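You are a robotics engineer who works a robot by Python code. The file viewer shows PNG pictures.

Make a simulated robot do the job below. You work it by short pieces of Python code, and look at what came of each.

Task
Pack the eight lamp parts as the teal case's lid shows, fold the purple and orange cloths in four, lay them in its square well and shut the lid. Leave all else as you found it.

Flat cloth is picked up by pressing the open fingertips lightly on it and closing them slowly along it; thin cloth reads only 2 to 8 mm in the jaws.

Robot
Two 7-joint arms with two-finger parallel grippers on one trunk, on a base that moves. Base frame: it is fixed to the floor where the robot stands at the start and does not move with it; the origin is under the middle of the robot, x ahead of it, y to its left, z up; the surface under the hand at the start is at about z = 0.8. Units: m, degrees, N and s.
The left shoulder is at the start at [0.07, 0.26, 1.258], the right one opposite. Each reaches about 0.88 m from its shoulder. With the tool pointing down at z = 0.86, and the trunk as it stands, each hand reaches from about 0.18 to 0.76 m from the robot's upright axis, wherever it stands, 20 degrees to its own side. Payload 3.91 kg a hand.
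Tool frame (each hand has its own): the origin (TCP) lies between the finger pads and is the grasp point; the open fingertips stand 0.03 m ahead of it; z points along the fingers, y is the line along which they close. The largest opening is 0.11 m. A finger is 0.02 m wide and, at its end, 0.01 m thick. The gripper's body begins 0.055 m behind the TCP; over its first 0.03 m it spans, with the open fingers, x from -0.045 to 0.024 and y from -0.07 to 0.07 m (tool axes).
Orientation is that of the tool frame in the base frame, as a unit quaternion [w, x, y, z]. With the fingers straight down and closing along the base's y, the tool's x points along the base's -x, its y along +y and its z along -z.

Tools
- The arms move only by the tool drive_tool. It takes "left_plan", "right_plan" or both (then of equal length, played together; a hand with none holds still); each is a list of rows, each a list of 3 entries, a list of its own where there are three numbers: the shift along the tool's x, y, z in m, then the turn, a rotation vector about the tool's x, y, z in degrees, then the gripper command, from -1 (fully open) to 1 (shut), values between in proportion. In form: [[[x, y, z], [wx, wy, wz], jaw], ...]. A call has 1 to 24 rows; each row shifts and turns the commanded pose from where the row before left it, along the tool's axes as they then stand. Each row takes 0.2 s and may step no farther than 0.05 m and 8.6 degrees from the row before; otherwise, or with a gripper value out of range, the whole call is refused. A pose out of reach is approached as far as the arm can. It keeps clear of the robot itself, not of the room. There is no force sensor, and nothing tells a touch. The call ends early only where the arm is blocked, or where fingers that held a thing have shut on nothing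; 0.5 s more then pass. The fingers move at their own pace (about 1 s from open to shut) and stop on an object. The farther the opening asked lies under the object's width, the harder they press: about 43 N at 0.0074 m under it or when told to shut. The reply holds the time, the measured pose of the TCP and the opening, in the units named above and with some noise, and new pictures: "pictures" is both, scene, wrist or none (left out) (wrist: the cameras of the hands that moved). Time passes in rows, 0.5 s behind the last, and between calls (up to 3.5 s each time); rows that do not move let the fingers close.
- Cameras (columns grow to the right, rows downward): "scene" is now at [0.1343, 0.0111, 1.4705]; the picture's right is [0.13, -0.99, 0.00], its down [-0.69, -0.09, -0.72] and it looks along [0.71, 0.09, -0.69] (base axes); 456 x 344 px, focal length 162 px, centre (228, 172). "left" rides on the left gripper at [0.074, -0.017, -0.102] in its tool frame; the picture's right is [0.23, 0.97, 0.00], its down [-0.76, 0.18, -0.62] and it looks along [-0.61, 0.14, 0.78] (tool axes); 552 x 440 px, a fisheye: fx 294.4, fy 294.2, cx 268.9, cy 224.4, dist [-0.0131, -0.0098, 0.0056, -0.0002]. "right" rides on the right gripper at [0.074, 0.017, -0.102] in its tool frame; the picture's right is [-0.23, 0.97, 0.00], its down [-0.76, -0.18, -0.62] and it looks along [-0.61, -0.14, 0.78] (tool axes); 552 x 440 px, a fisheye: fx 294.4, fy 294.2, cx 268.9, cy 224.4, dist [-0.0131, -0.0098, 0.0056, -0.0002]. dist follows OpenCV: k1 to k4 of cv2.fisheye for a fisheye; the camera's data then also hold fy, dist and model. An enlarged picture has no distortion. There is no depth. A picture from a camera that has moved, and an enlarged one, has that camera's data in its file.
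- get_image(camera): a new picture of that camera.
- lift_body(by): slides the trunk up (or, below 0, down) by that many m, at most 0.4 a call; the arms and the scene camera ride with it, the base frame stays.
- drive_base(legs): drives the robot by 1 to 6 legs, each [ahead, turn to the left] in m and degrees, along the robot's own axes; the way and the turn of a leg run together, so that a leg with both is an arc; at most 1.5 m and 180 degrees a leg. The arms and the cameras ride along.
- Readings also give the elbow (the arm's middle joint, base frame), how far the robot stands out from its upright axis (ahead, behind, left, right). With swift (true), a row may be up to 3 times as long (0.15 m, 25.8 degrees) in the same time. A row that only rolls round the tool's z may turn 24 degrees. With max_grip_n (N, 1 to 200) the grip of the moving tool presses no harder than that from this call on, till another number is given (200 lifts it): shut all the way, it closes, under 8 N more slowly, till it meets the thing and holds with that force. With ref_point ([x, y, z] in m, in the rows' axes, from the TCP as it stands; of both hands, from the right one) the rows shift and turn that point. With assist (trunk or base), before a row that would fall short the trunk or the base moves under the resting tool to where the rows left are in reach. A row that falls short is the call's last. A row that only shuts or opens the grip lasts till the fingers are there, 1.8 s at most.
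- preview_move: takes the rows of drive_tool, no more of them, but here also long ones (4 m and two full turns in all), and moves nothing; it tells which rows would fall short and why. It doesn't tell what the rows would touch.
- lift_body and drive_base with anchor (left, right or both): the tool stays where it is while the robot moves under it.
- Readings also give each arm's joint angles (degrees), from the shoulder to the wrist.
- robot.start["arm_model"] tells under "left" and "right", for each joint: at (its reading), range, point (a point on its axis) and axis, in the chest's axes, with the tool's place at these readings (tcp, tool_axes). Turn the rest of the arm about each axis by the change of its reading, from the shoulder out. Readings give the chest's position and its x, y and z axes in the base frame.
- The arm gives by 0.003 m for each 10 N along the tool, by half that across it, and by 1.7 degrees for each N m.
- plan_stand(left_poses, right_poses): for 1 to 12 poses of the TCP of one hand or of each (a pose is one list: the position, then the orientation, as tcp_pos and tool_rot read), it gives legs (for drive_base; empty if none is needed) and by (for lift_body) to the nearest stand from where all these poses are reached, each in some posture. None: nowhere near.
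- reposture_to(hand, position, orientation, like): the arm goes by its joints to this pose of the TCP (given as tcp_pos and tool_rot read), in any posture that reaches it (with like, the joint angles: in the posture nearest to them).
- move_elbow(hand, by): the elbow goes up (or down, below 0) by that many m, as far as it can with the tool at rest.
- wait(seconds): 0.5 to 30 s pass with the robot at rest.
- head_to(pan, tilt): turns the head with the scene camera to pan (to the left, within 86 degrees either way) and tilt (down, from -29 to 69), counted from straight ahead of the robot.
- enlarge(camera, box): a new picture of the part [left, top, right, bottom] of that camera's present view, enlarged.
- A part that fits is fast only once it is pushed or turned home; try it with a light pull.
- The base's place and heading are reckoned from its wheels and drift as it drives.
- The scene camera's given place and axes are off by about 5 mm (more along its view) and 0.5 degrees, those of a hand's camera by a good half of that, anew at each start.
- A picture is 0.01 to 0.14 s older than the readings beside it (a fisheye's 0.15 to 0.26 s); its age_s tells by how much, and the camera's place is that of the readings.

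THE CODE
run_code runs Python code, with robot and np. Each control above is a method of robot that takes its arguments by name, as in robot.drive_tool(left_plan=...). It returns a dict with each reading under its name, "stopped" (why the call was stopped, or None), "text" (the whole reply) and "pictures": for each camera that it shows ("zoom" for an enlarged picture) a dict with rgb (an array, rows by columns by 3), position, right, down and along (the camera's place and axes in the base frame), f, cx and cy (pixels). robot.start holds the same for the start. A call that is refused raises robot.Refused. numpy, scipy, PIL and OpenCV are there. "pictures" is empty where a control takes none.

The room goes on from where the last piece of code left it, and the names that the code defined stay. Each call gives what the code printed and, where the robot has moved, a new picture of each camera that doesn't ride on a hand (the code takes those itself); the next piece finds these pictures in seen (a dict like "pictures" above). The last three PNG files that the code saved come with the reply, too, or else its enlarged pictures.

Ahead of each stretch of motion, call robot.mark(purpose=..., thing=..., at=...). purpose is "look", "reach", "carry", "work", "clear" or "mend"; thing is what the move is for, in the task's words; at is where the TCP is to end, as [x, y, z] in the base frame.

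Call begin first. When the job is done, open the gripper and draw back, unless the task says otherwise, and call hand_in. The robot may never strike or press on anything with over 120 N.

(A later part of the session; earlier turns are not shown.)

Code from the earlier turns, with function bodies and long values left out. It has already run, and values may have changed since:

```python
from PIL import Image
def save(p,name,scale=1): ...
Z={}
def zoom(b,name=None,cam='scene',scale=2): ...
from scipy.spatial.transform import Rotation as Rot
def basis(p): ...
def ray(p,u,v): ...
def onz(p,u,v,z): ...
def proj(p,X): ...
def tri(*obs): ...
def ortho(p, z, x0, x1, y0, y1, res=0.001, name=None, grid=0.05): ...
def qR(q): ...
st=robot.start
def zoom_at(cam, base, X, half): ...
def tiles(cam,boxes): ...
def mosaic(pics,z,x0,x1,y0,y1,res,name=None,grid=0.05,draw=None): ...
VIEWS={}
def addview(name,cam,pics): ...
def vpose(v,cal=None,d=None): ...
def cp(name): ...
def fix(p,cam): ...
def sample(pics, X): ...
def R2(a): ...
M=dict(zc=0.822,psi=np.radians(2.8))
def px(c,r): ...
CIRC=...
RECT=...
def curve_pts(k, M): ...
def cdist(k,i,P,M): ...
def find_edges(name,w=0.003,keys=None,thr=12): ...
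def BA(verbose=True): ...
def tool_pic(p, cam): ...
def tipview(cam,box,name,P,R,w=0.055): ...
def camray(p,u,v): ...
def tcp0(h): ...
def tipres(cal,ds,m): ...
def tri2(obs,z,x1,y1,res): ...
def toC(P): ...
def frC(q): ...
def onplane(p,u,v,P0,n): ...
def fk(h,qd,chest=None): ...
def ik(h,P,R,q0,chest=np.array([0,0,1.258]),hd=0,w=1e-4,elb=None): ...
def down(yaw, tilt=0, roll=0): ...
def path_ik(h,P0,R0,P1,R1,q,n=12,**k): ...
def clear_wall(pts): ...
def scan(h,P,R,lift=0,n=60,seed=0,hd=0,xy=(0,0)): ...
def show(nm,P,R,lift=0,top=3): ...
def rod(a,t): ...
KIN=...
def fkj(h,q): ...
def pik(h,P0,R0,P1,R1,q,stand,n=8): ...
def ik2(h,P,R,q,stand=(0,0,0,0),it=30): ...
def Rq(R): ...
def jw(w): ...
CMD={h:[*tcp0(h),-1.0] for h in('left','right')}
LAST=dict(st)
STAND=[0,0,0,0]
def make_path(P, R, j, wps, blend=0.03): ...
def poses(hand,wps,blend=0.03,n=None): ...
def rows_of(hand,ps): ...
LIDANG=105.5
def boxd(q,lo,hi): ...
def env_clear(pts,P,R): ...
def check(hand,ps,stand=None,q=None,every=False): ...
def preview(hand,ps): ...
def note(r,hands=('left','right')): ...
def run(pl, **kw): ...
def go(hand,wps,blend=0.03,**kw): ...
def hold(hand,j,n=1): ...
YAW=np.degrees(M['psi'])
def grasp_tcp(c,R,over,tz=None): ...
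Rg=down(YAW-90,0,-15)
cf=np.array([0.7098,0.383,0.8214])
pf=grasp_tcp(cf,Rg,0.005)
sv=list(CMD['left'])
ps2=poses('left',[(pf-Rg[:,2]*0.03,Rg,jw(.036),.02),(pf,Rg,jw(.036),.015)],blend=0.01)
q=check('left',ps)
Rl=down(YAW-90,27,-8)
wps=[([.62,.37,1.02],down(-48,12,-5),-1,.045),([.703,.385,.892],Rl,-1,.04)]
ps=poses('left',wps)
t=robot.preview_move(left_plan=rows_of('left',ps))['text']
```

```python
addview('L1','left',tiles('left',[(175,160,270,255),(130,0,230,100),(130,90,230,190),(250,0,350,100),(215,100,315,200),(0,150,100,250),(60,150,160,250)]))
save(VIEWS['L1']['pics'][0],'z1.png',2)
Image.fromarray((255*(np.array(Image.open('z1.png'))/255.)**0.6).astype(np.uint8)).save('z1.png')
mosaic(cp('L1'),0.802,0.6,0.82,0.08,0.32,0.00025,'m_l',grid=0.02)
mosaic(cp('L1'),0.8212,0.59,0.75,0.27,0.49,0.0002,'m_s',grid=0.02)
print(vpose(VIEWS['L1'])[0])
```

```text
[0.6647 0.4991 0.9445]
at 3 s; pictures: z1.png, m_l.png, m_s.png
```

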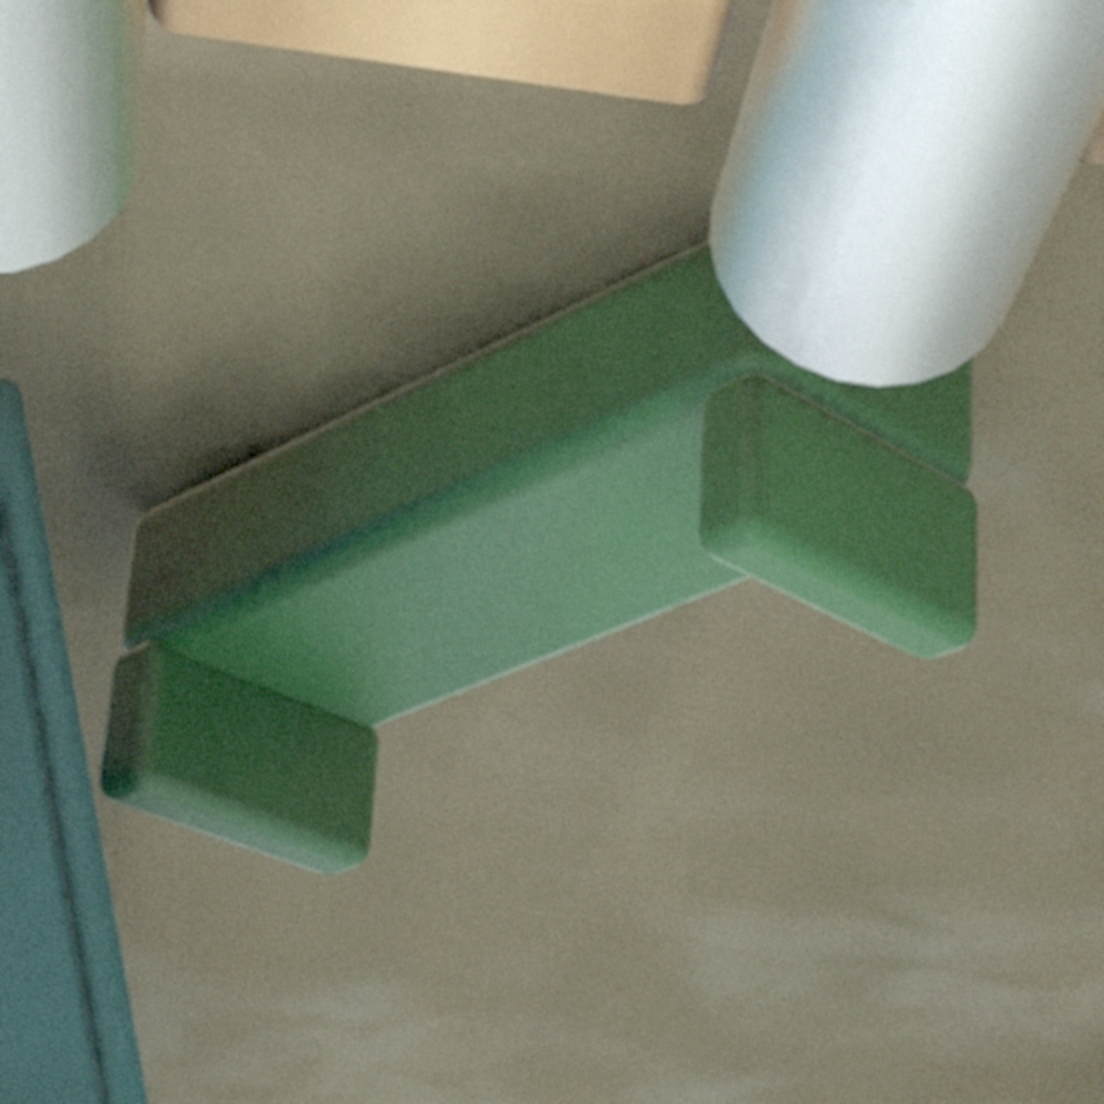

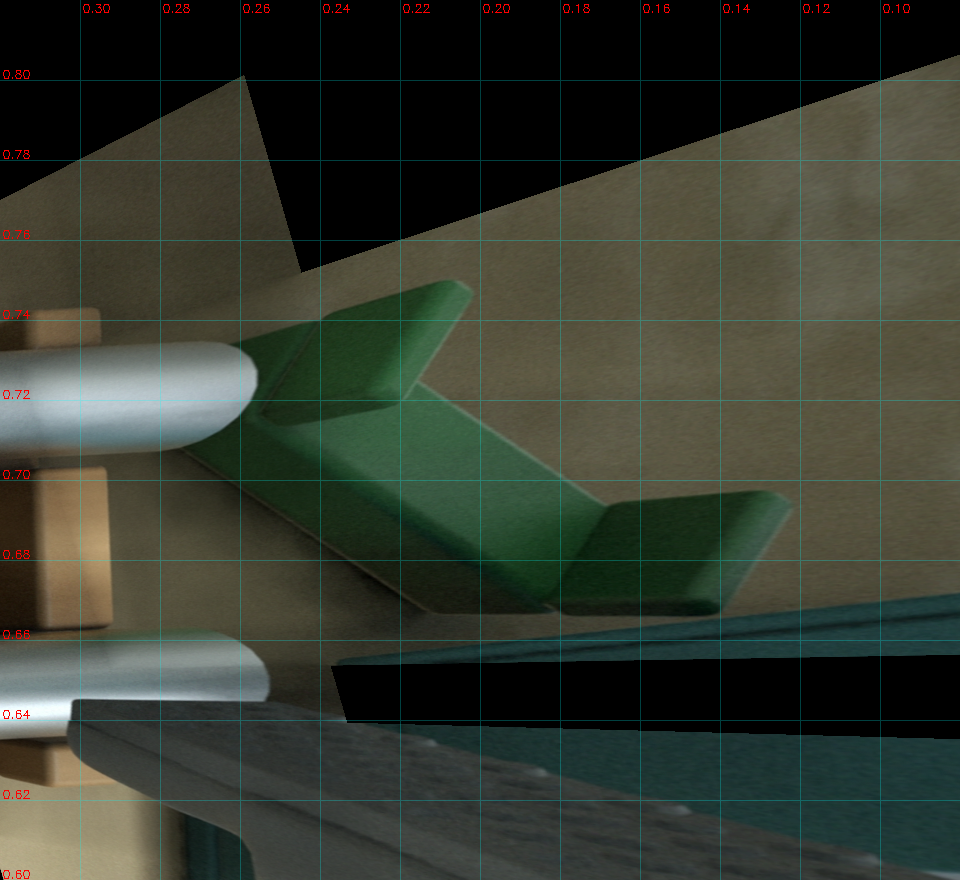

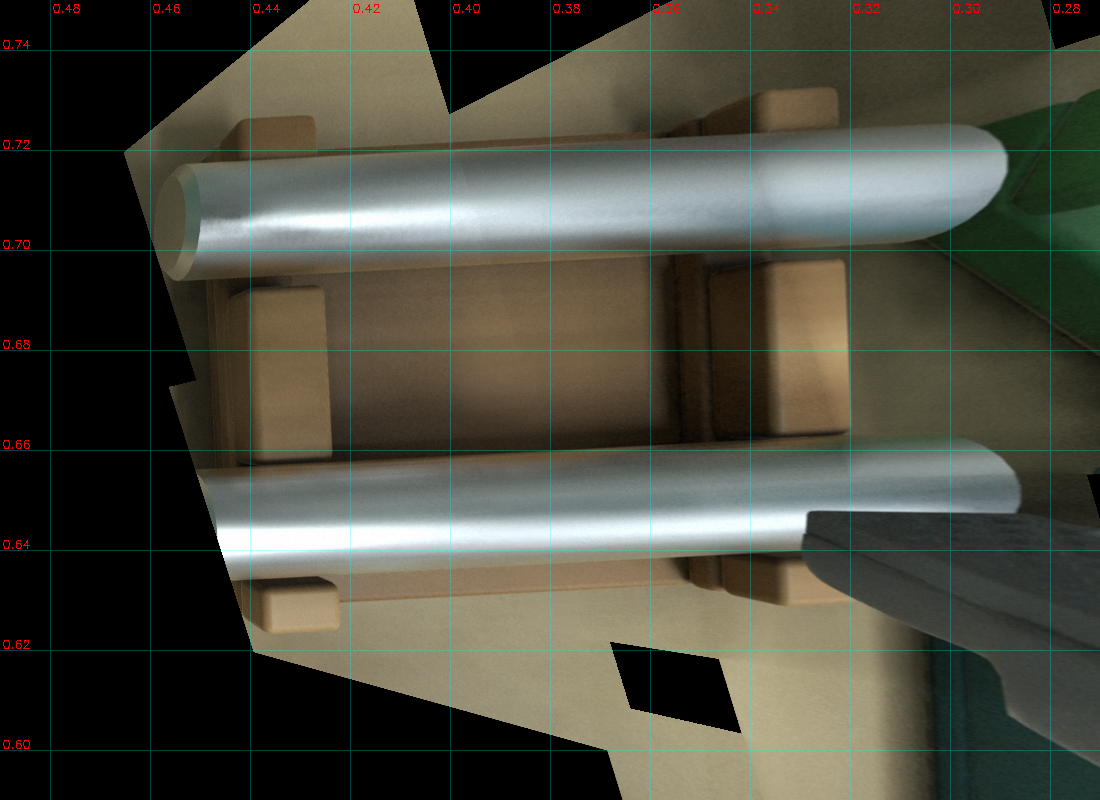

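```python
cf=np.array([0.7096,0.381,0.8212]);pf=grasp_tcp(cf,Rg,0.005)
robot.mark(purpose='reach',thing='pole',at=[float(x) for x in pf])
ps=poses('left',[(pf-Rg[:,2]*0.028,Rg,jw(.037),.015),(pf,Rg,jw(.037),.012)],blend=0.008)
check('left',ps)
r=run({'left':ps})
r=run({'left':hold('left',1)},max_grip_n=22)
L2=robot.get_image(camera='left')['pictures']['left'];save(L2,'l1.png',2)
addview('L2','left',tiles('left',[(175,160,270,255),(215,0,335,120),(215,100,335,220),(215,190,335,310),(130,190,230,290),(320,190,420,290)]))
zoom([170,170,370,320],'z1',cam='left')
```

```text
left 7 rows; ikerr 0.0001 q [  87.   23. -136.   49.  -37.   16.   44.] elbow [0.424 0.39  1.215] {'lid': 0.05, 'lwall': 0.131, 'bwall': 0.06, 'table': 0.049}
left tcp [0.7042 0.3803 0.8417] off mm [ 0.2 -0.4 -0.5] deg [-0.12  0.12 -0.15] w 0.0372 q [84.0, 24.5, -126.0, 45.9, -43.8, 13.0, 36.2] elbow [0.421, 0.394, 1.203]
t 5.0 stopped: None out [0.74, 0.28, 0.48, 0.44] stand [0.0001 0.0001 0.     0.0001]
left tcp [0.7039 0.3811 0.842 ] off mm [-0.1  0.4 -0.2] deg [-0.12  0.12 -0.15] w 0.0209 q [84.1, 24.6, -125.9, 46.1, -43.9, 12.9, 36.1] elbow [0.4211, 0.395, 1.204]
t 6.4 stopped: None out [0.74, 0.28, 0.48, 0.44] stand [0.0003 0.     0.     0.0001]
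at 6 s; pictures: scene, l1.png, z1.png
```

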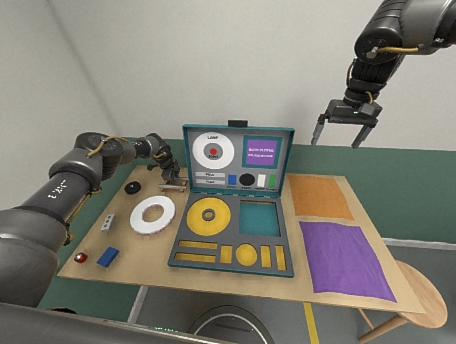

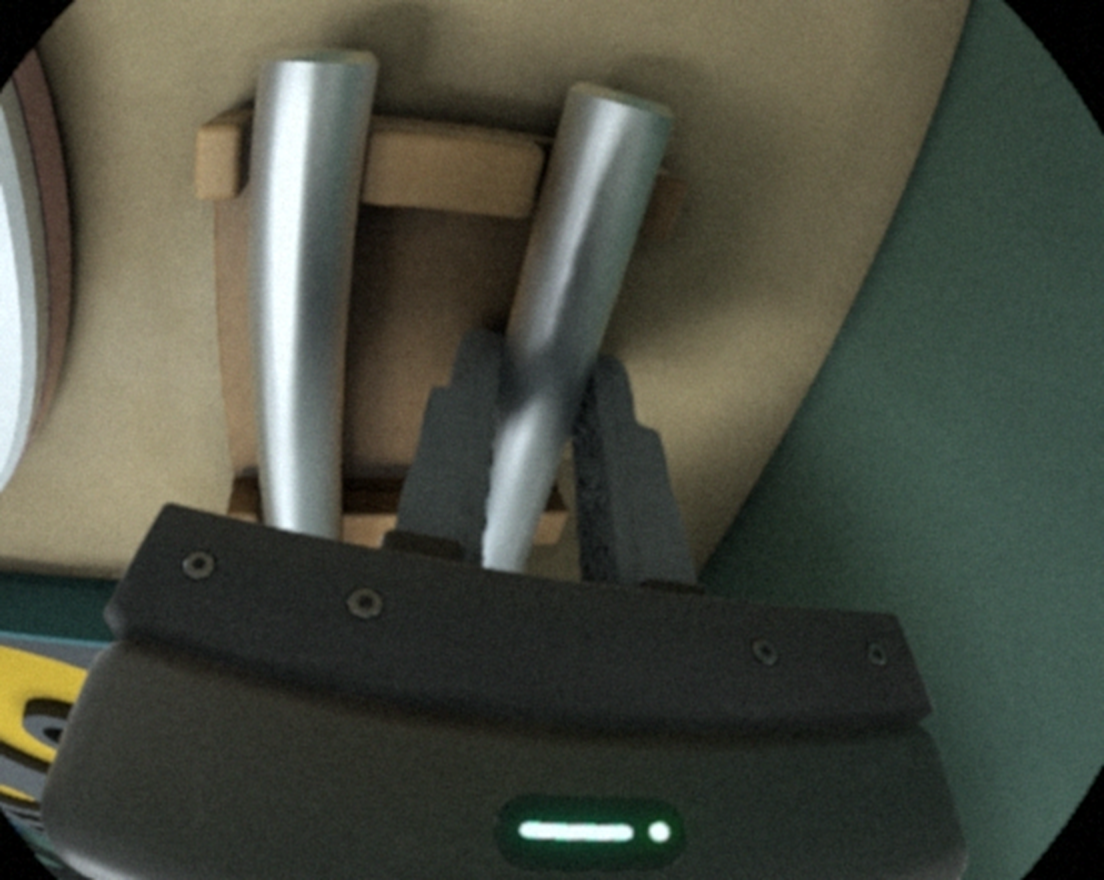

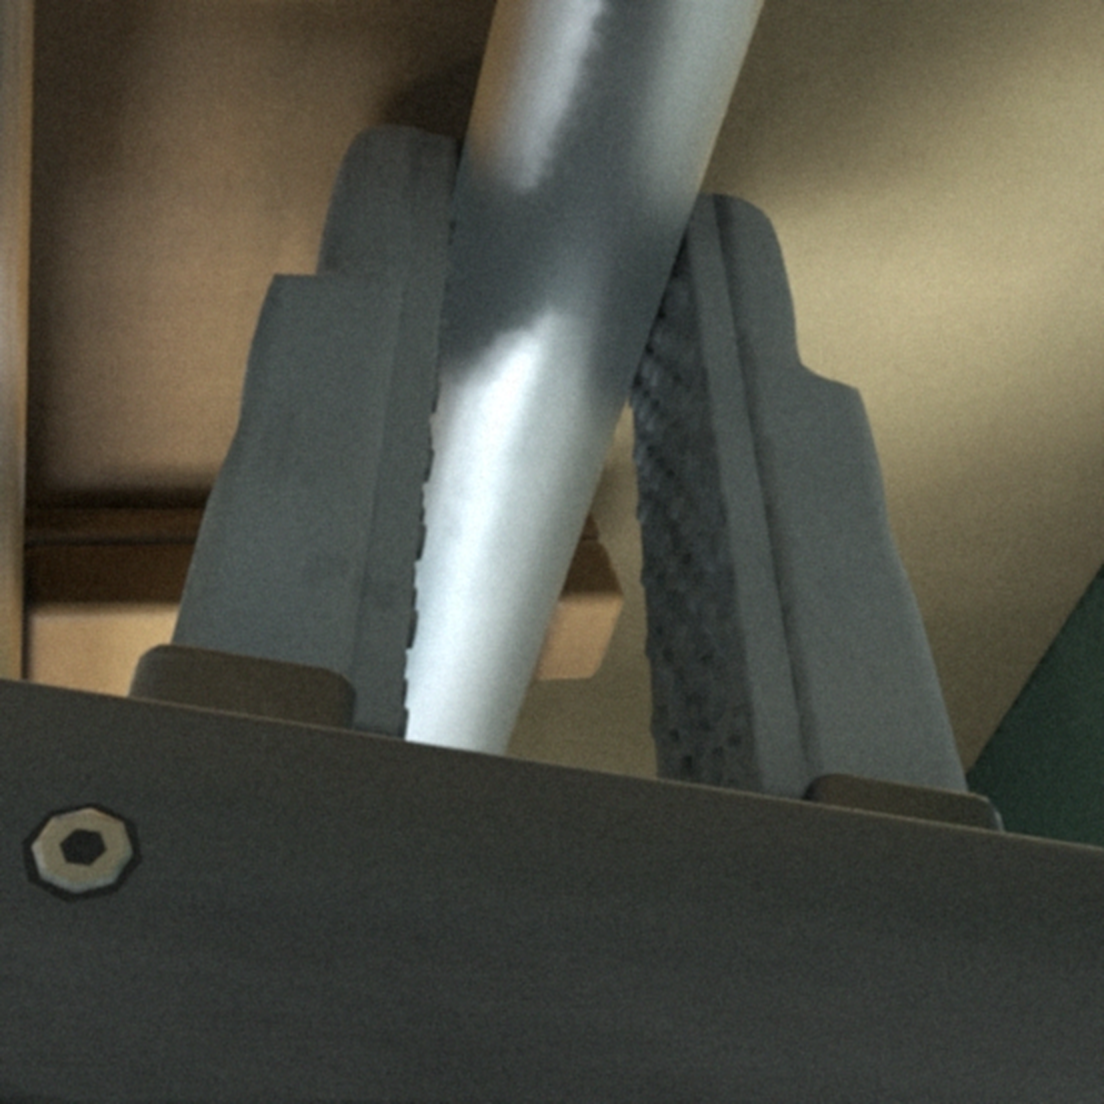

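```python
Rp=down(YAW-90)
def wl(k,z): return np.array([M[k+'_x'],M[k+'_y'],z])
wps=[(pf+[-.005,0,.055],Rg,1,.025),([.52,.34,.915],down(YAW-90,0,-6),1,.048),(wl('p1',.905)+[.01,.01,0],Rp,1,.045),(wl('p1',.875),Rp,1,.02)]
ps=poses('left',wps);check('left',ps)
t=robot.preview_move(left_plan=rows_of('left',ps))['text'];print(t)
if 'every row' in t:
    robot.mark(purpose='carry',thing='pole',at=[float(x) for x in wl('p1',.856)])
    r=run({'left':ps})
    L3=robot.get_image(camera='left')['pictures']['left'];save(L3,'l1.png',2)
```

```text
left 14 rows; ikerr 0.0001 q [  89.   21. -119.  125.  -66.  -17.  103.] elbow [0.432 0.372 1.239] {'lid': 0.042, 'lwall': 0.073, 'bwall': 0.067, 'table': 0.061}
every row is in reach
left tcp [0.3765 0.1666 0.8747] off mm [ 0.1  0.5 -0.3] deg [0.   0.   0.17] w 0.0209 q [88.1, 21.8, -117.0, 124.6, -67.5, -16.9, 102.9] elbow [0.431, 0.375, 1.233]
t 9.7 stopped: None out [0.65, 0.28, 0.45, 0.44] stand [ 0.0003 -0.0001  0.0057  0.001 ]
at 10 s; pictures: scene, l1.png
```

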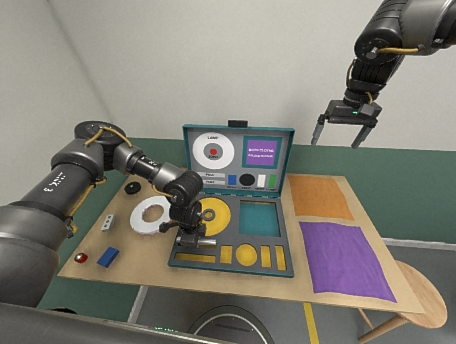

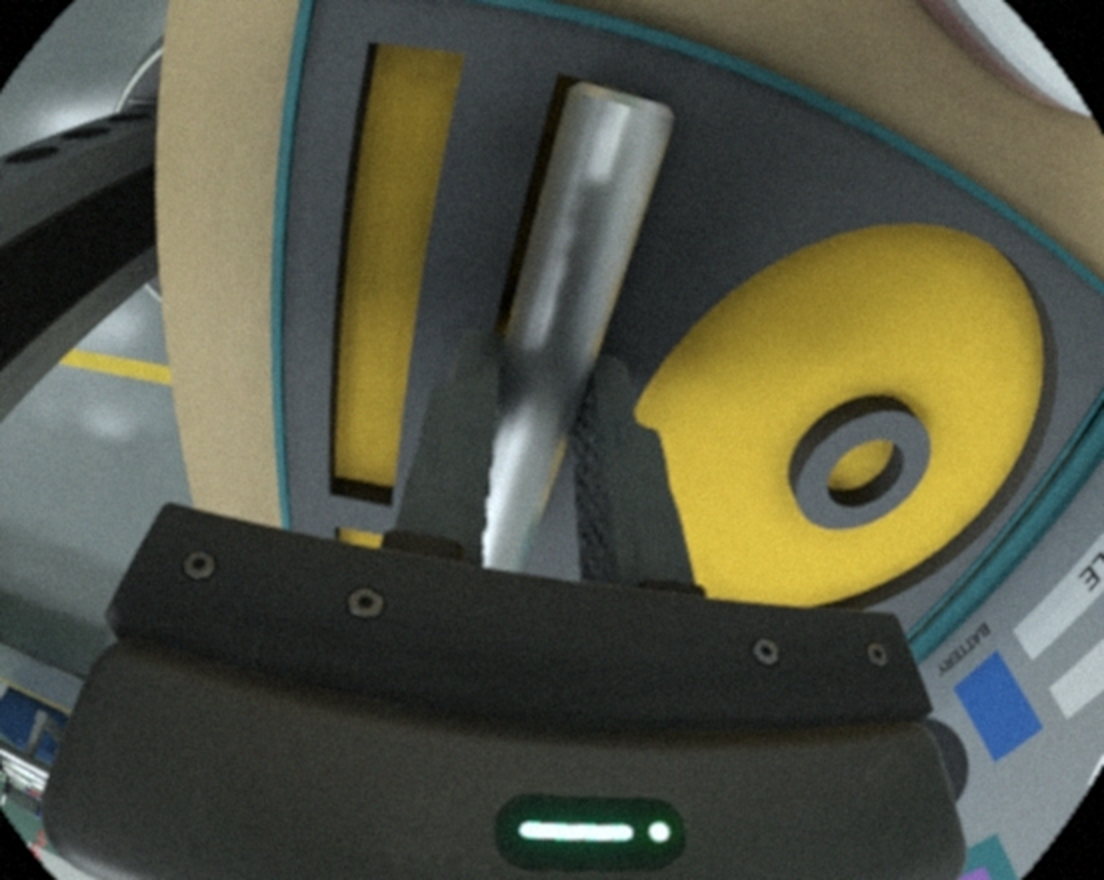

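```python
def model_curves():
    o=[]
    for k in CIRC:
        t=np.linspace(0,2*np.pi,100);o.append(np.c_[M[k+'_x']+M[k+'_r']*np.cos(t),M[k+'_y']+M[k+'_r']*np.sin(t)])
    for k in RECT:
        o.append(np.array([[1,1],[1,-1],[-1,-1],[-1,1],[1,1]])*[M[k+'_a']/2,M[k+'_b']/2]@R2(M['psi']).T+[M[k+'_x'],M[k+'_y']])
    return o
addview('L3','left',tiles('left',[(150,10,270,130),(140,130,270,260),(250,20,370,140),(310,100,440,230),(400,100,540,240),(370,180,490,300)]))
mosaic(cp('L3'),M['zc'],0.29,0.64,0.03,0.29,0.00035,'m_l',grid=0,draw=model_curves())
print(find_edges('L3',0.003,['p1','p2','lampw','bin','bout']));BA(False)
print(find_edges('L3',0.002,['p1','p2','lampw','bin','bout']));BA()
zoom([160,195,240,255],'z2')
```

```text
132
132
S0 342 med mm 0.07 d [ 0.0146 -0.0582  0.0064] [-0.013  -0.0155  0.0012]
L0 217 med mm 0.07 d [-0.0452 -0.1688  0.0454] [0.0007 0.0456 0.0236]
R0 235 med mm 0.05 d [ 0.0662 -0.0017  0.0285] [-0.0079 -0.015  -0.0195]
L3 132 med mm 0.05 d [ 0.1826  0.071  -0.0394] [-0.0096 -0.0433 -0.0453]
scene [ 0.9318 -3.7241  1.2621] [-0.3249 -0.3865  0.0294]
left [-0.2115 -3.4213 -4.3359] [-0.0411 -0.0647 -0.2256]
right [ 2.9321 -0.2635  1.7785] [-0.029  -0.1191  0.0951]
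{'zc': 0.829, 'psi': 0.0507, 'bin_x': 0.512, 'bin_y': 0.153, 'bin_r': 0.0171, 'bout_x': 0.512, 'bout_y': 0.1529, 'bout_r': 0.0299, 'lampw_x': 0.512, 'lampw_y': 0.1529, 'lampw_r': 0.0992, 'footw_x': 0.3657, 'footw_y': -0.0248, 'footw_r': 0.0402, 'sq_x': 0.5285, 'sq_y': -0.0698, 'sq_a': 0.17, 'sq_b': 0.1702, 'p1_x': 0.3761, 'p1_y': 0.1661, 'p1_a': 0.0244, 'p1_b': 0.1524, 'p2_x': 0.3291, 'p2_y': 0.1638, 'p2_a': 0.0243, 'p2_b': 0.1523, 'batw_x': 0.3569, 'batw_y': 0.051, 'batw_a': 0.0644, 'batw_b': 0.0425, 'remw_x': 0.3694, 'remw_y': -0.0968, 'remw_a': 0.0765, 'remw_b': 0.0346, 'clw_x': 0.3722, 'clw_y': -0.1509, 'clw_a': 0.0865, 'clw_b': 0.0305, 'tz': 0.0268, 'tw': 0.0096, 'to': 0.0552}
at 10 s; pictures: m_l.png, z2.png
```

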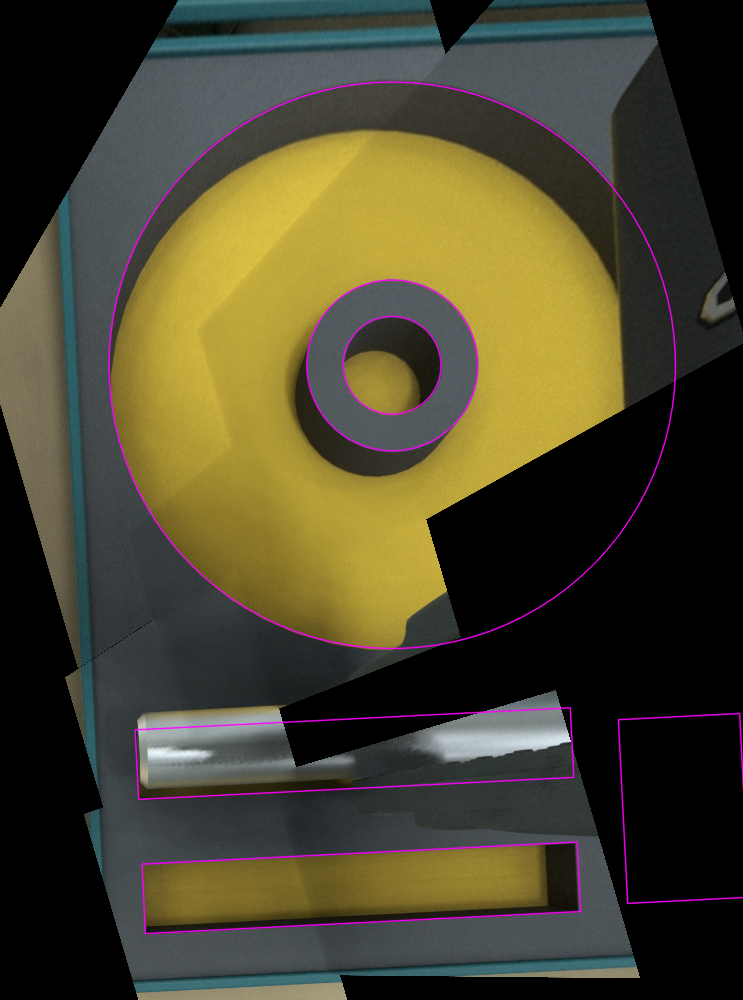

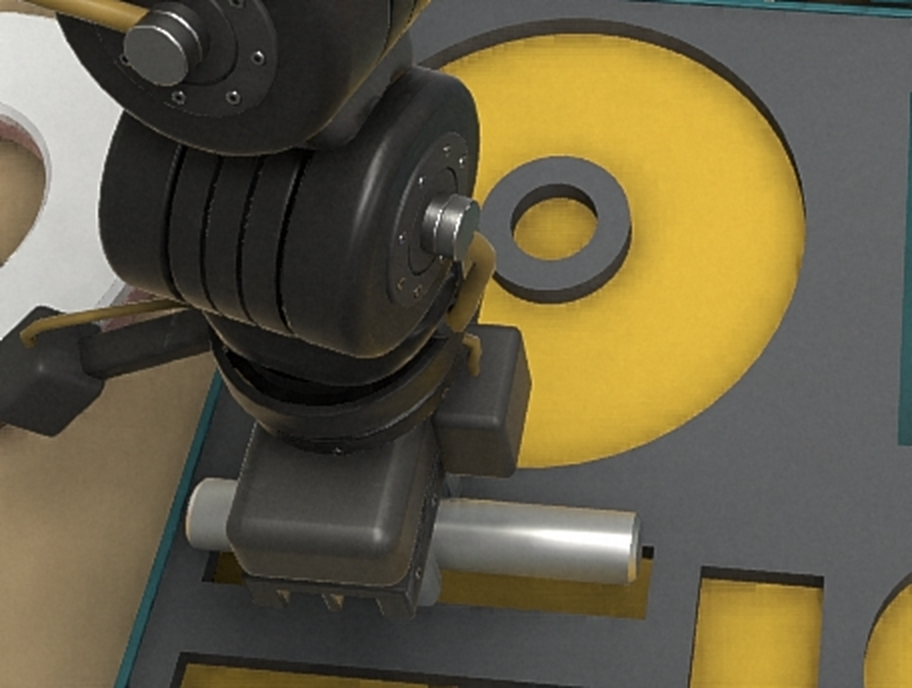

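```python
def sidebyside(names,out,axis=0):
    ims=[np.array(Image.open(n+'.png')) for n in names];Image.fromarray(np.concatenate(ims,axis)).save(out+'.png')
mosaic(cp('L3'),0.853,0.35,0.40,0.08,0.26,0.00015,'a',grid=0.01,draw=model_curves())
mosaic([fix(Z['z2'],'scene')],0.853,0.35,0.40,0.08,0.26,0.00015,'b',grid=0.01,draw=model_curves())
sidebyside(['a','b'],'c');print(vpose(VIEWS['L3'])[0])
import os;os.remove('a.png');os.remove('b.png')
```

```text
[0.3543 0.2449 0.9784]
at 10 s; pictures: c.png
```

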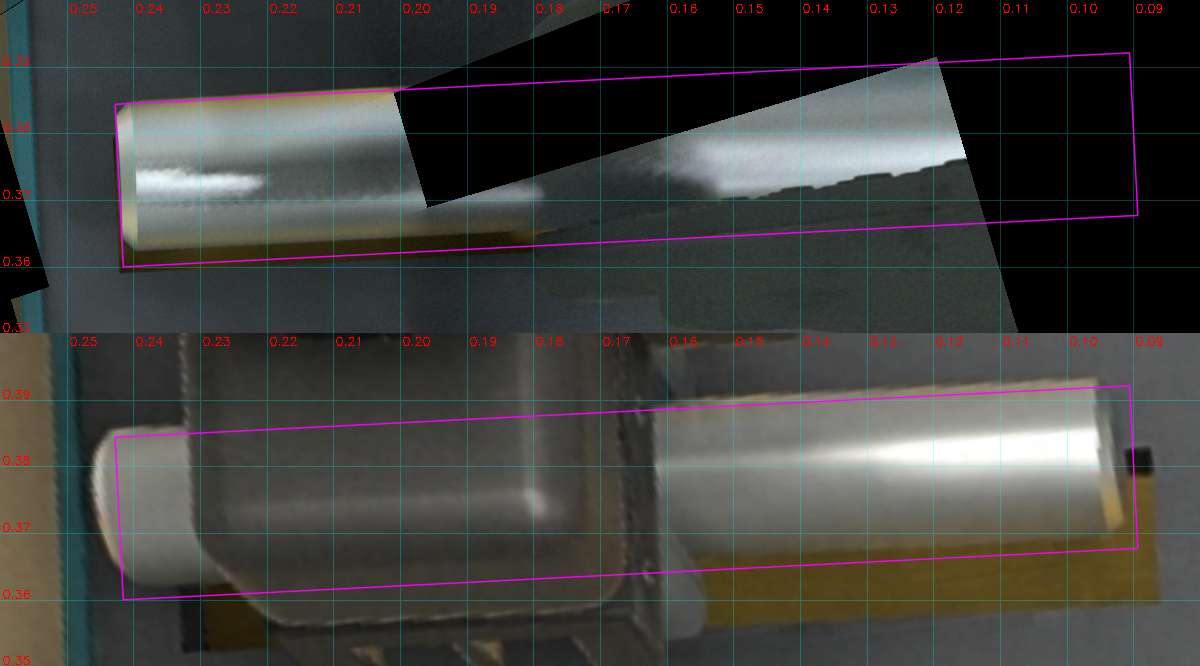

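```python
P=CMD['left'][0]+[-.0014,-.0012,0];P[2]=0.8565
robot.mark(purpose='carry',thing='pole',at=[float(x) for x in P])
r=run({'left':[(P+[0,0,.011],Rp,1),(P+[0,0,.005],Rp,1),(P+[0,0,.0015],Rp,1),(P,Rp,1)]})
a=zoom([250,20,370,140],'z1',cam='left',scale=1.5)
b=zoom([160,200,240,260],'z2')
```

```text
left tcp [0.3748 0.165  0.8582] off mm [-0.2  0.1  1.7] deg [0.   0.   0.17] w 0.0209 q [86.5, 21.1, -118.6, 122.8, -65.9, -18.5, 101.6] elbow [0.431, 0.371, 1.221]
t 10.9 stopped: None out [0.65, 0.28, 0.44, 0.44] stand [-0.0003 -0.0001  0.      0.    ]
at 11 s; pictures: scene, z1.png, z2.png
```

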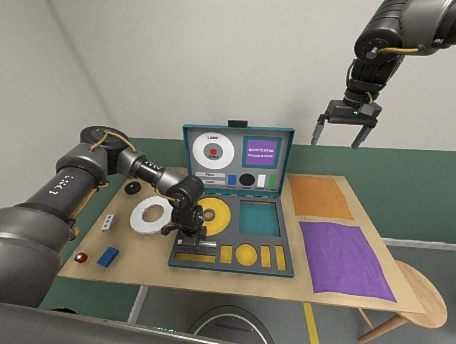

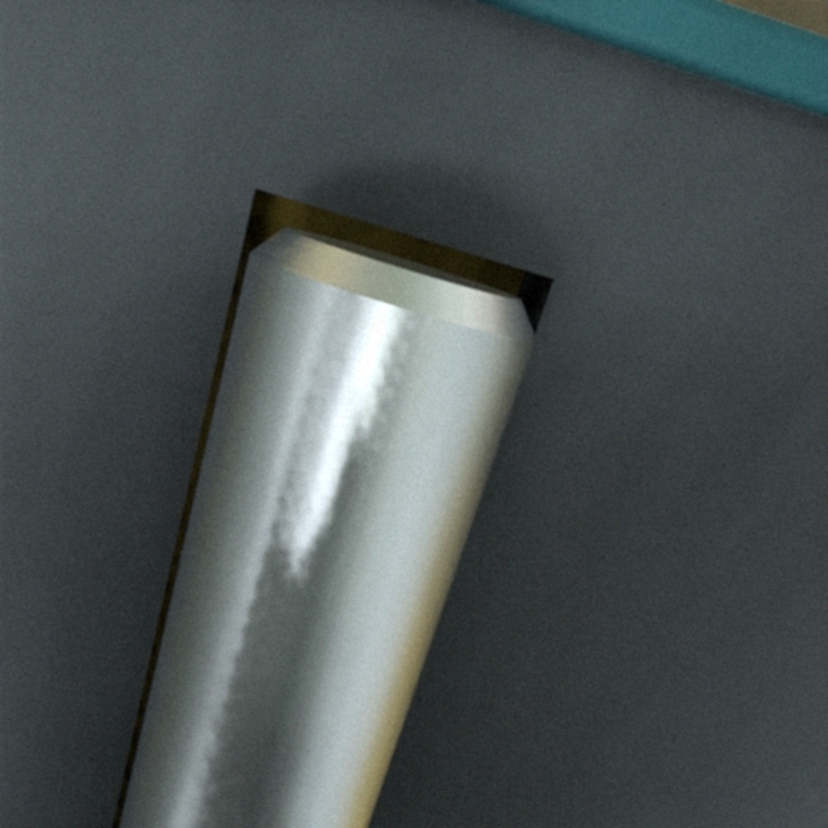

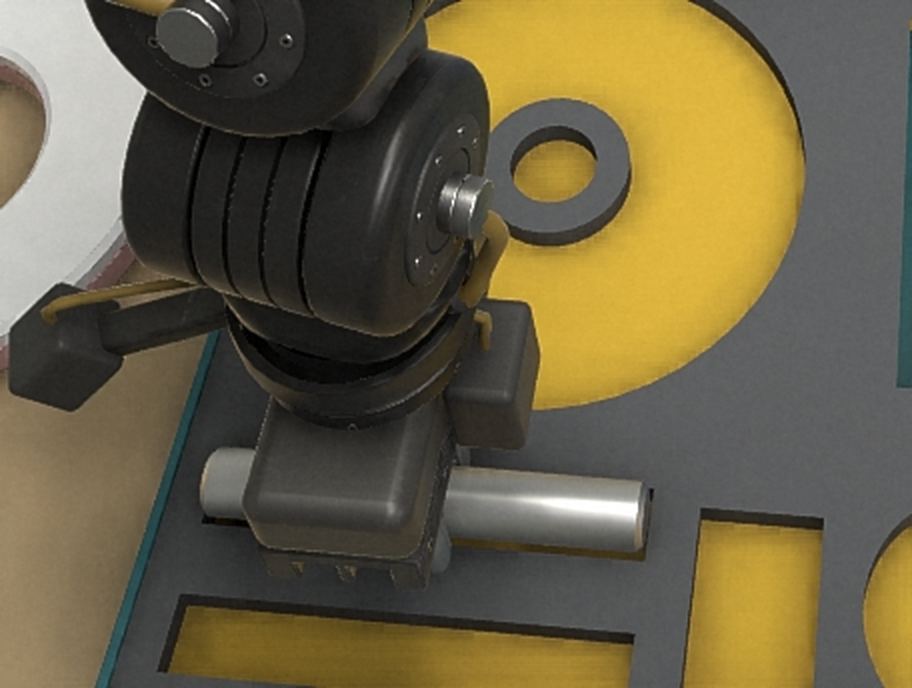

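```python
def campose_tcp(h):
    p=robot.get_image(camera=h)['pictures'][h];s=-1 if h=='left' else 1
    return p['position']-CMD[h][1]@np.array([.074,s*.017,-.102])
print(campose_tcp('left'),CMD['left'][0], 'at hover', L3['position']-Rp@np.array([.074,-.017,-.102]))
mosaic([fix(Z['z1'],'left')],0.8355,0.35,0.40,0.08,0.26,0.00015,'a',grid=0.01,draw=model_curves())
mosaic([fix(Z['z2'],'scene')],0.8355,0.35,0.40,0.08,0.26,0.00015,'b',grid=0.01,draw=model_curves())
sidebyside(['a','b'],'c');os.remove('a.png');os.remove('b.png')
```

```text
[0.3749 0.165  0.8586] [0.375  0.1649 0.8565] at hover [0.3765 0.1668 0.8751]
at 11 s; pictures: c.png
```

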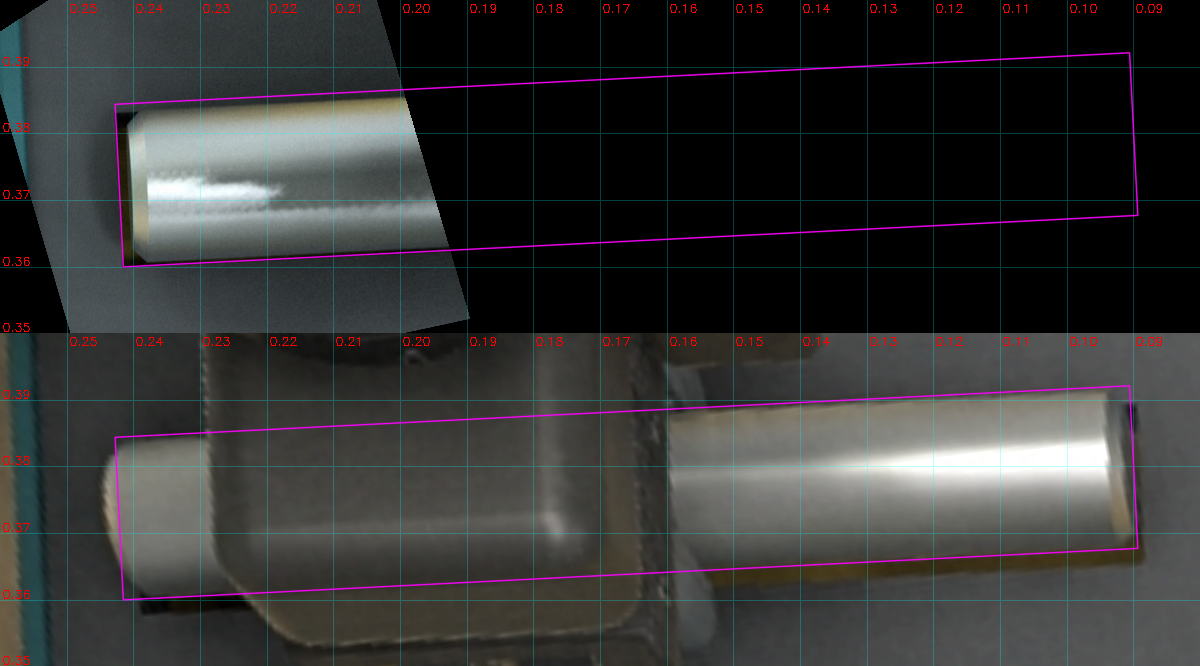

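```python
TZ=0.0295
VIEWS['L2']['pics'].append(L2)
mosaic(cp('L2'),0.8212,0.62,0.74,0.38,0.48,0.00012,'m_l',grid=0.01)
VIEWS['L2']['pics'].pop();print(vpose(VIEWS['L2'])[0])
P=CMD['left'][0].copy()
robot.mark(purpose='clear',thing='pole',at=[float(x) for x in P+[0,0,.04]])
r=run({'left':[(P+[0,0,.002],Rp,jw(.036)),(P+[0,0,.003],Rp,jw(.036))]})
a=zoom([250,20,370,140],'z1',cam='left',scale=1.5)
b=zoom([160,200,240,260],'z2')
```

```text
[0.6563 0.4584 0.9373]
left tcp [0.375  0.1649 0.8591] off mm [-0.  -0.  -0.4] deg [0.   0.   0.09] w 0.0359 q [86.7, 21.1, -118.5, 122.9, -66.0, -18.4, 101.8] elbow [0.431, 0.371, 1.222]
t 11.7 stopped: None out [0.65, 0.28, 0.44, 0.44] stand [ 0.0001 -0.      0.      0.    ]
at 12 s; pictures: scene, m_l.png, z1.png, z2.png
```

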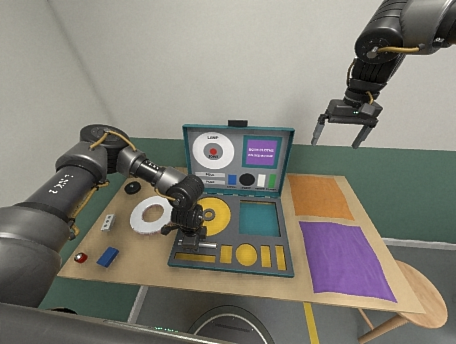

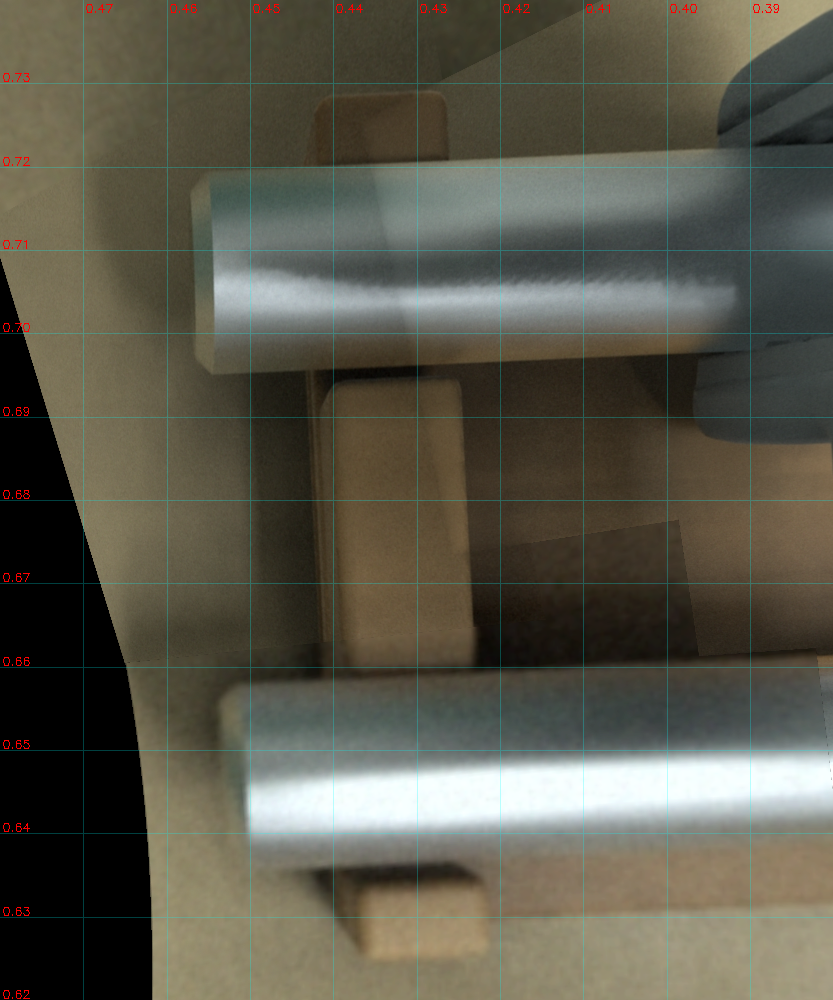

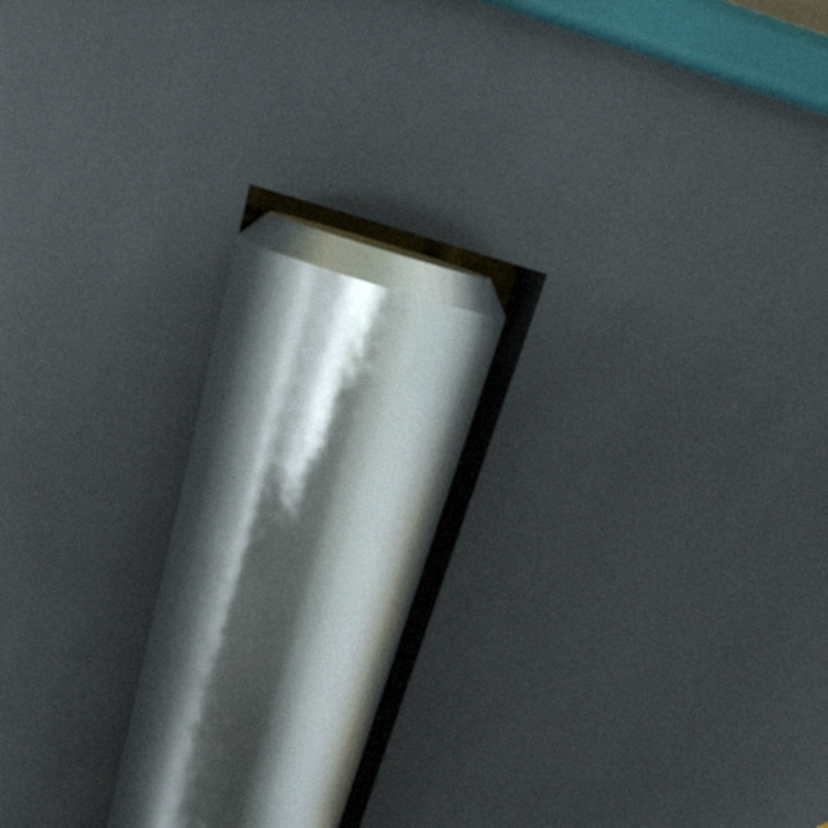

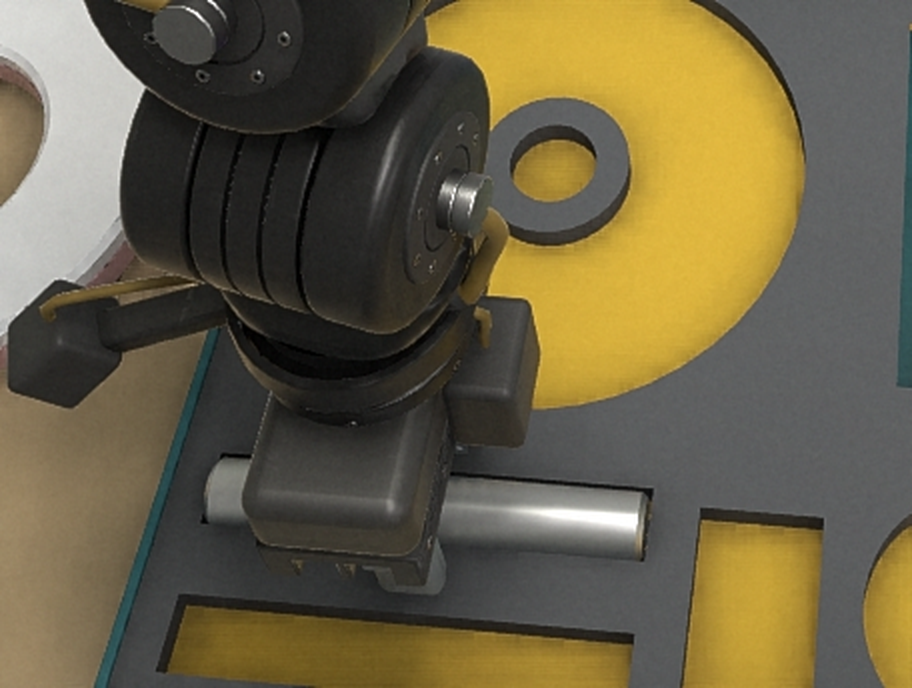

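```python
pn=np.array([0.6497,0.3785,0.8455]);P=CMD['left'][0].copy();j=jw(.038)
ps=poses('left',[(P+[0.005,0.005,.04],Rp,j,.025),([.55,.35,.905],Rp,j,.048),(pn+[0,0,.05],Rp,j,.045),(pn,Rp,j,.015)],blend=0.025);check('left',ps)
t=robot.preview_move(left_plan=rows_of('left',ps))['text'];print(t)
assert 'every row' in t
robot.mark(purpose='reach',thing='pole',at=[float(x) for x in pn])
r=run({'left':ps});r=run({'left':hold('left',1)})
assert 0.019<r['left_grip_width']<0.024 and not r['stopped']
P2=wl('p2',.874)+[-.001,-.0004,0]
ps=poses('left',[(pn+[-.003,0,.05],Rp,1,.022),([.52,.33,.905],Rp,1,.048),(P2+[.01,.005,.028],Rp,1,.048),(P2,Rp,1,.02)],blend=0.025);check('left',ps)
t=robot.preview_move(left_plan=rows_of('left',ps))['text'];print(t)
assert 'every row' in t
robot.mark(purpose='carry',thing='pole',at=[float(x) for x in wl('p2',.859)])
r=run({'left':ps})
addview('L4','left',tiles('left',[(250,20,370,140),(330,30,450,150),(300,130,420,260),(400,100,540,240),(230,100,340,210)]))
print(find_edges('L4',0.002,['p1','lampw','bin','bout']))
b=zoom([160,210,240,270])
mosaic(cp('L4'),0.8497,0.30,0.40,0.08,0.26,0.00015,'a',grid=0.01,draw=model_curves())
mosaic([fix(b,'scene')],0.8497,0.305,0.355,0.08,0.26,0.00015,'b',grid=0.01,draw=model_curves())
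sidebyside(['a','b'],'c');os.remove('a.png');os.remove('b.png')
```

```text
left 14 rows; ikerr 0.0001 q [  85.   22. -128.   45.  -57.   24.   34.] elbow [0.426 0.382 1.21 ] {'lid': 0.047, 'lwall': 0.096, 'bwall': 0.102, 'table': 0.071}
every row is in reach
left tcp [0.6495 0.3785 0.8446] off mm [-0.2  0.  -0.9] deg [0.   0.   0.09] w 0.0387 q [84.5, 22.7, -125.1, 43.3, -58.9, 22.2, 31.5] elbow [0.426, 0.383, 1.206]
t 15.0 stopped: None out [0.71, 0.28, 0.48, 0.44] stand [0.0002 0.0003 0.     0.    ]
left tcp [0.6501 0.3785 0.8455] off mm [0.4 0.  0. ] deg [-0.08  0.08  0.09] w 0.0209 q [84.5, 22.6, -125.2, 43.1, -59.0, 22.5, 31.4] elbow [0.426, 0.382, 1.206]
t 16.2 stopped: None out [0.71, 0.28, 0.48, 0.44] stand [ 0.0002 -0.      0.      0.    ]
left 13 rows; ikerr 0.0001 q [  84.   20. -115.  133.  -73.  -22.  114.] elbow [0.433 0.361 1.209] {'lid': 0.041, 'lwall': 0.085, 'bwall': 0.103, 'table': 0.081}
every row is in reach
left tcp [0.3276 0.163  0.8742] off mm [-0.5 -0.4  0.2] deg [-0.    0.16  0.17] w 0.0209 q [86.9, 18.5, -118.9, 133.2, -69.2, -22.2, 114.3] elbow [0.436, 0.355, 1.224]
t 19.3 stopped: None out [0.65, 0.28, 0.43, 0.44] stand [ 0.0001 -0.0007  0.0057  0.0003]
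64
at 19 s; pictures: scene, c.png
```

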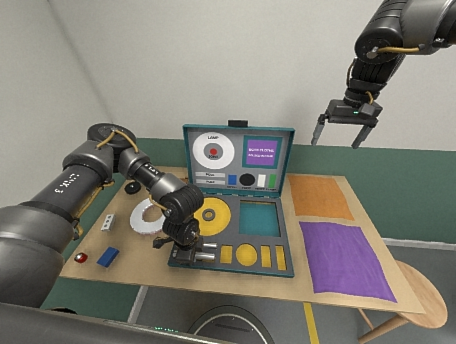

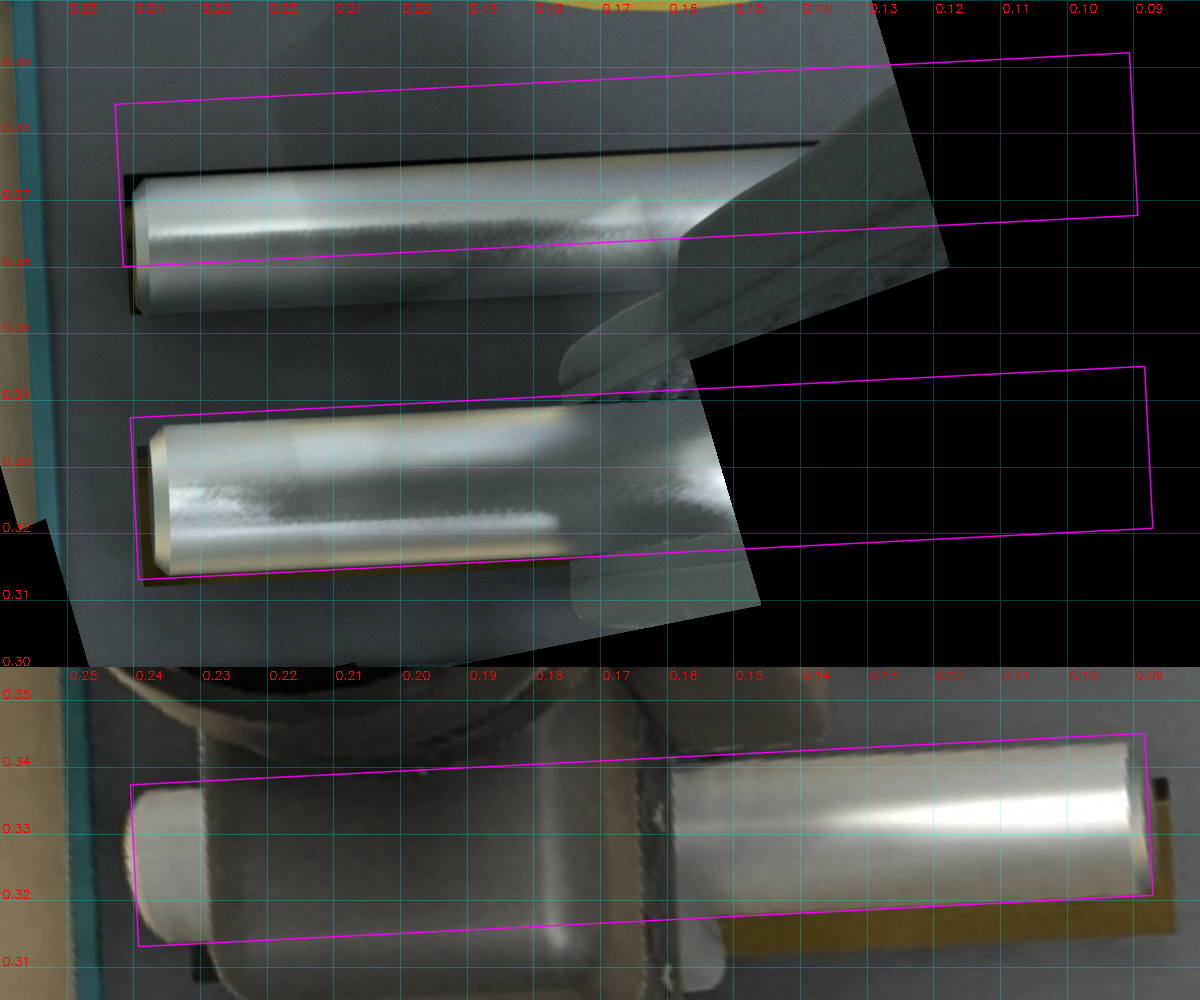

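```python
P=CMD['left'][0]+[.0005,.0011,0];P[2]=0.8582
robot.mark(purpose='carry',thing='pole',at=[float(x) for x in P])
r=run({'left':[(P+[0,0,.009],Rp,1),(P+[0,0,.0035],Rp,1),(P+[0,0,.001],Rp,1),(P,Rp,1),(P,Rp,jw(.034)),(P+[0,0,.001],Rp,jw(.034))]})
b=zoom([160,210,240,270],'z2')
mosaic(cp('L0'),0.8238,0.38,0.60,0.30,0.52,0.00025,'m_l',grid=0,draw=[np.c_[.489+r_*np.cos(np.linspace(0,6.3,100)),.4061+r_*np.sin(np.linspace(0,6.3,100))] for r_ in(.0973,.0473)])
cl=np.array([.489,.4061,0.8413])
for yaw in(-87,-60,-45,-20):
    R=down(yaw);g=-R[:,1]*0.0723;P=CMD['left'][0]
    ps=poses('left',[(P+[0,0,.04],Rp,0,.025),(cl+g+[0,0,.05],R,0,.048),(cl+g,R,0,.02)]);print(yaw,cl+g);check('left',ps)
```

```text
left tcp [0.3286 0.1647 0.8591] off mm [-0.   0.2 -0.1] deg [-0.    0.16  0.09] w 0.0339 q [84.8, 18.9, -119.5, 131.1, -68.7, -23.8, 111.9] elbow [0.434, 0.357, 1.21]
t 21.0 stopped: None out [0.65, 0.28, 0.44, 0.44] stand [ 0.0003 -0.      0.      0.0003]
-87 [0.4168 0.4023 0.8413]
left 10 rows; ikerr 0.0001 q [  88.   56. -122.  110.  -58.  -12.   53.] elbow [0.3   0.561 1.234] {'lid': 0.177, 'lwall': 0.003, 'bwall': 0.299, 'table': 0.066}
-60 [0.4264 0.37   0.8413]
left 10 rows; ikerr 0.0000 q [  88.   52. -121.  110.  -59.  -12.   86.] elbow [0.324 0.541 1.231] {'lid': 0.161, 'lwall': 0.024, 'bwall': 0.298, 'table': 0.066}
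-45 [0.4379 0.355  0.8413]
left 10 rows; ikerr 0.0000 q [  87.   49. -121.  109.  -59.  -12.  102.] elbow [0.338 0.528 1.23 ] {'lid': 0.156, 'lwall': 0.038, 'bwall': 0.299, 'table': 0.066}
-20 [0.4643 0.3382 0.8413]
left 13 rows; ikerr 0.0000 q [  87.   45. -119.  104.  -60.   -9.  127.] elbow [0.356 0.508 1.228] {'lid': 0.14, 'lwall': 0.058, 'bwall': 0.29, 'table': 0.066}
at 21 s; pictures: scene, z2.png, m_l.png
```

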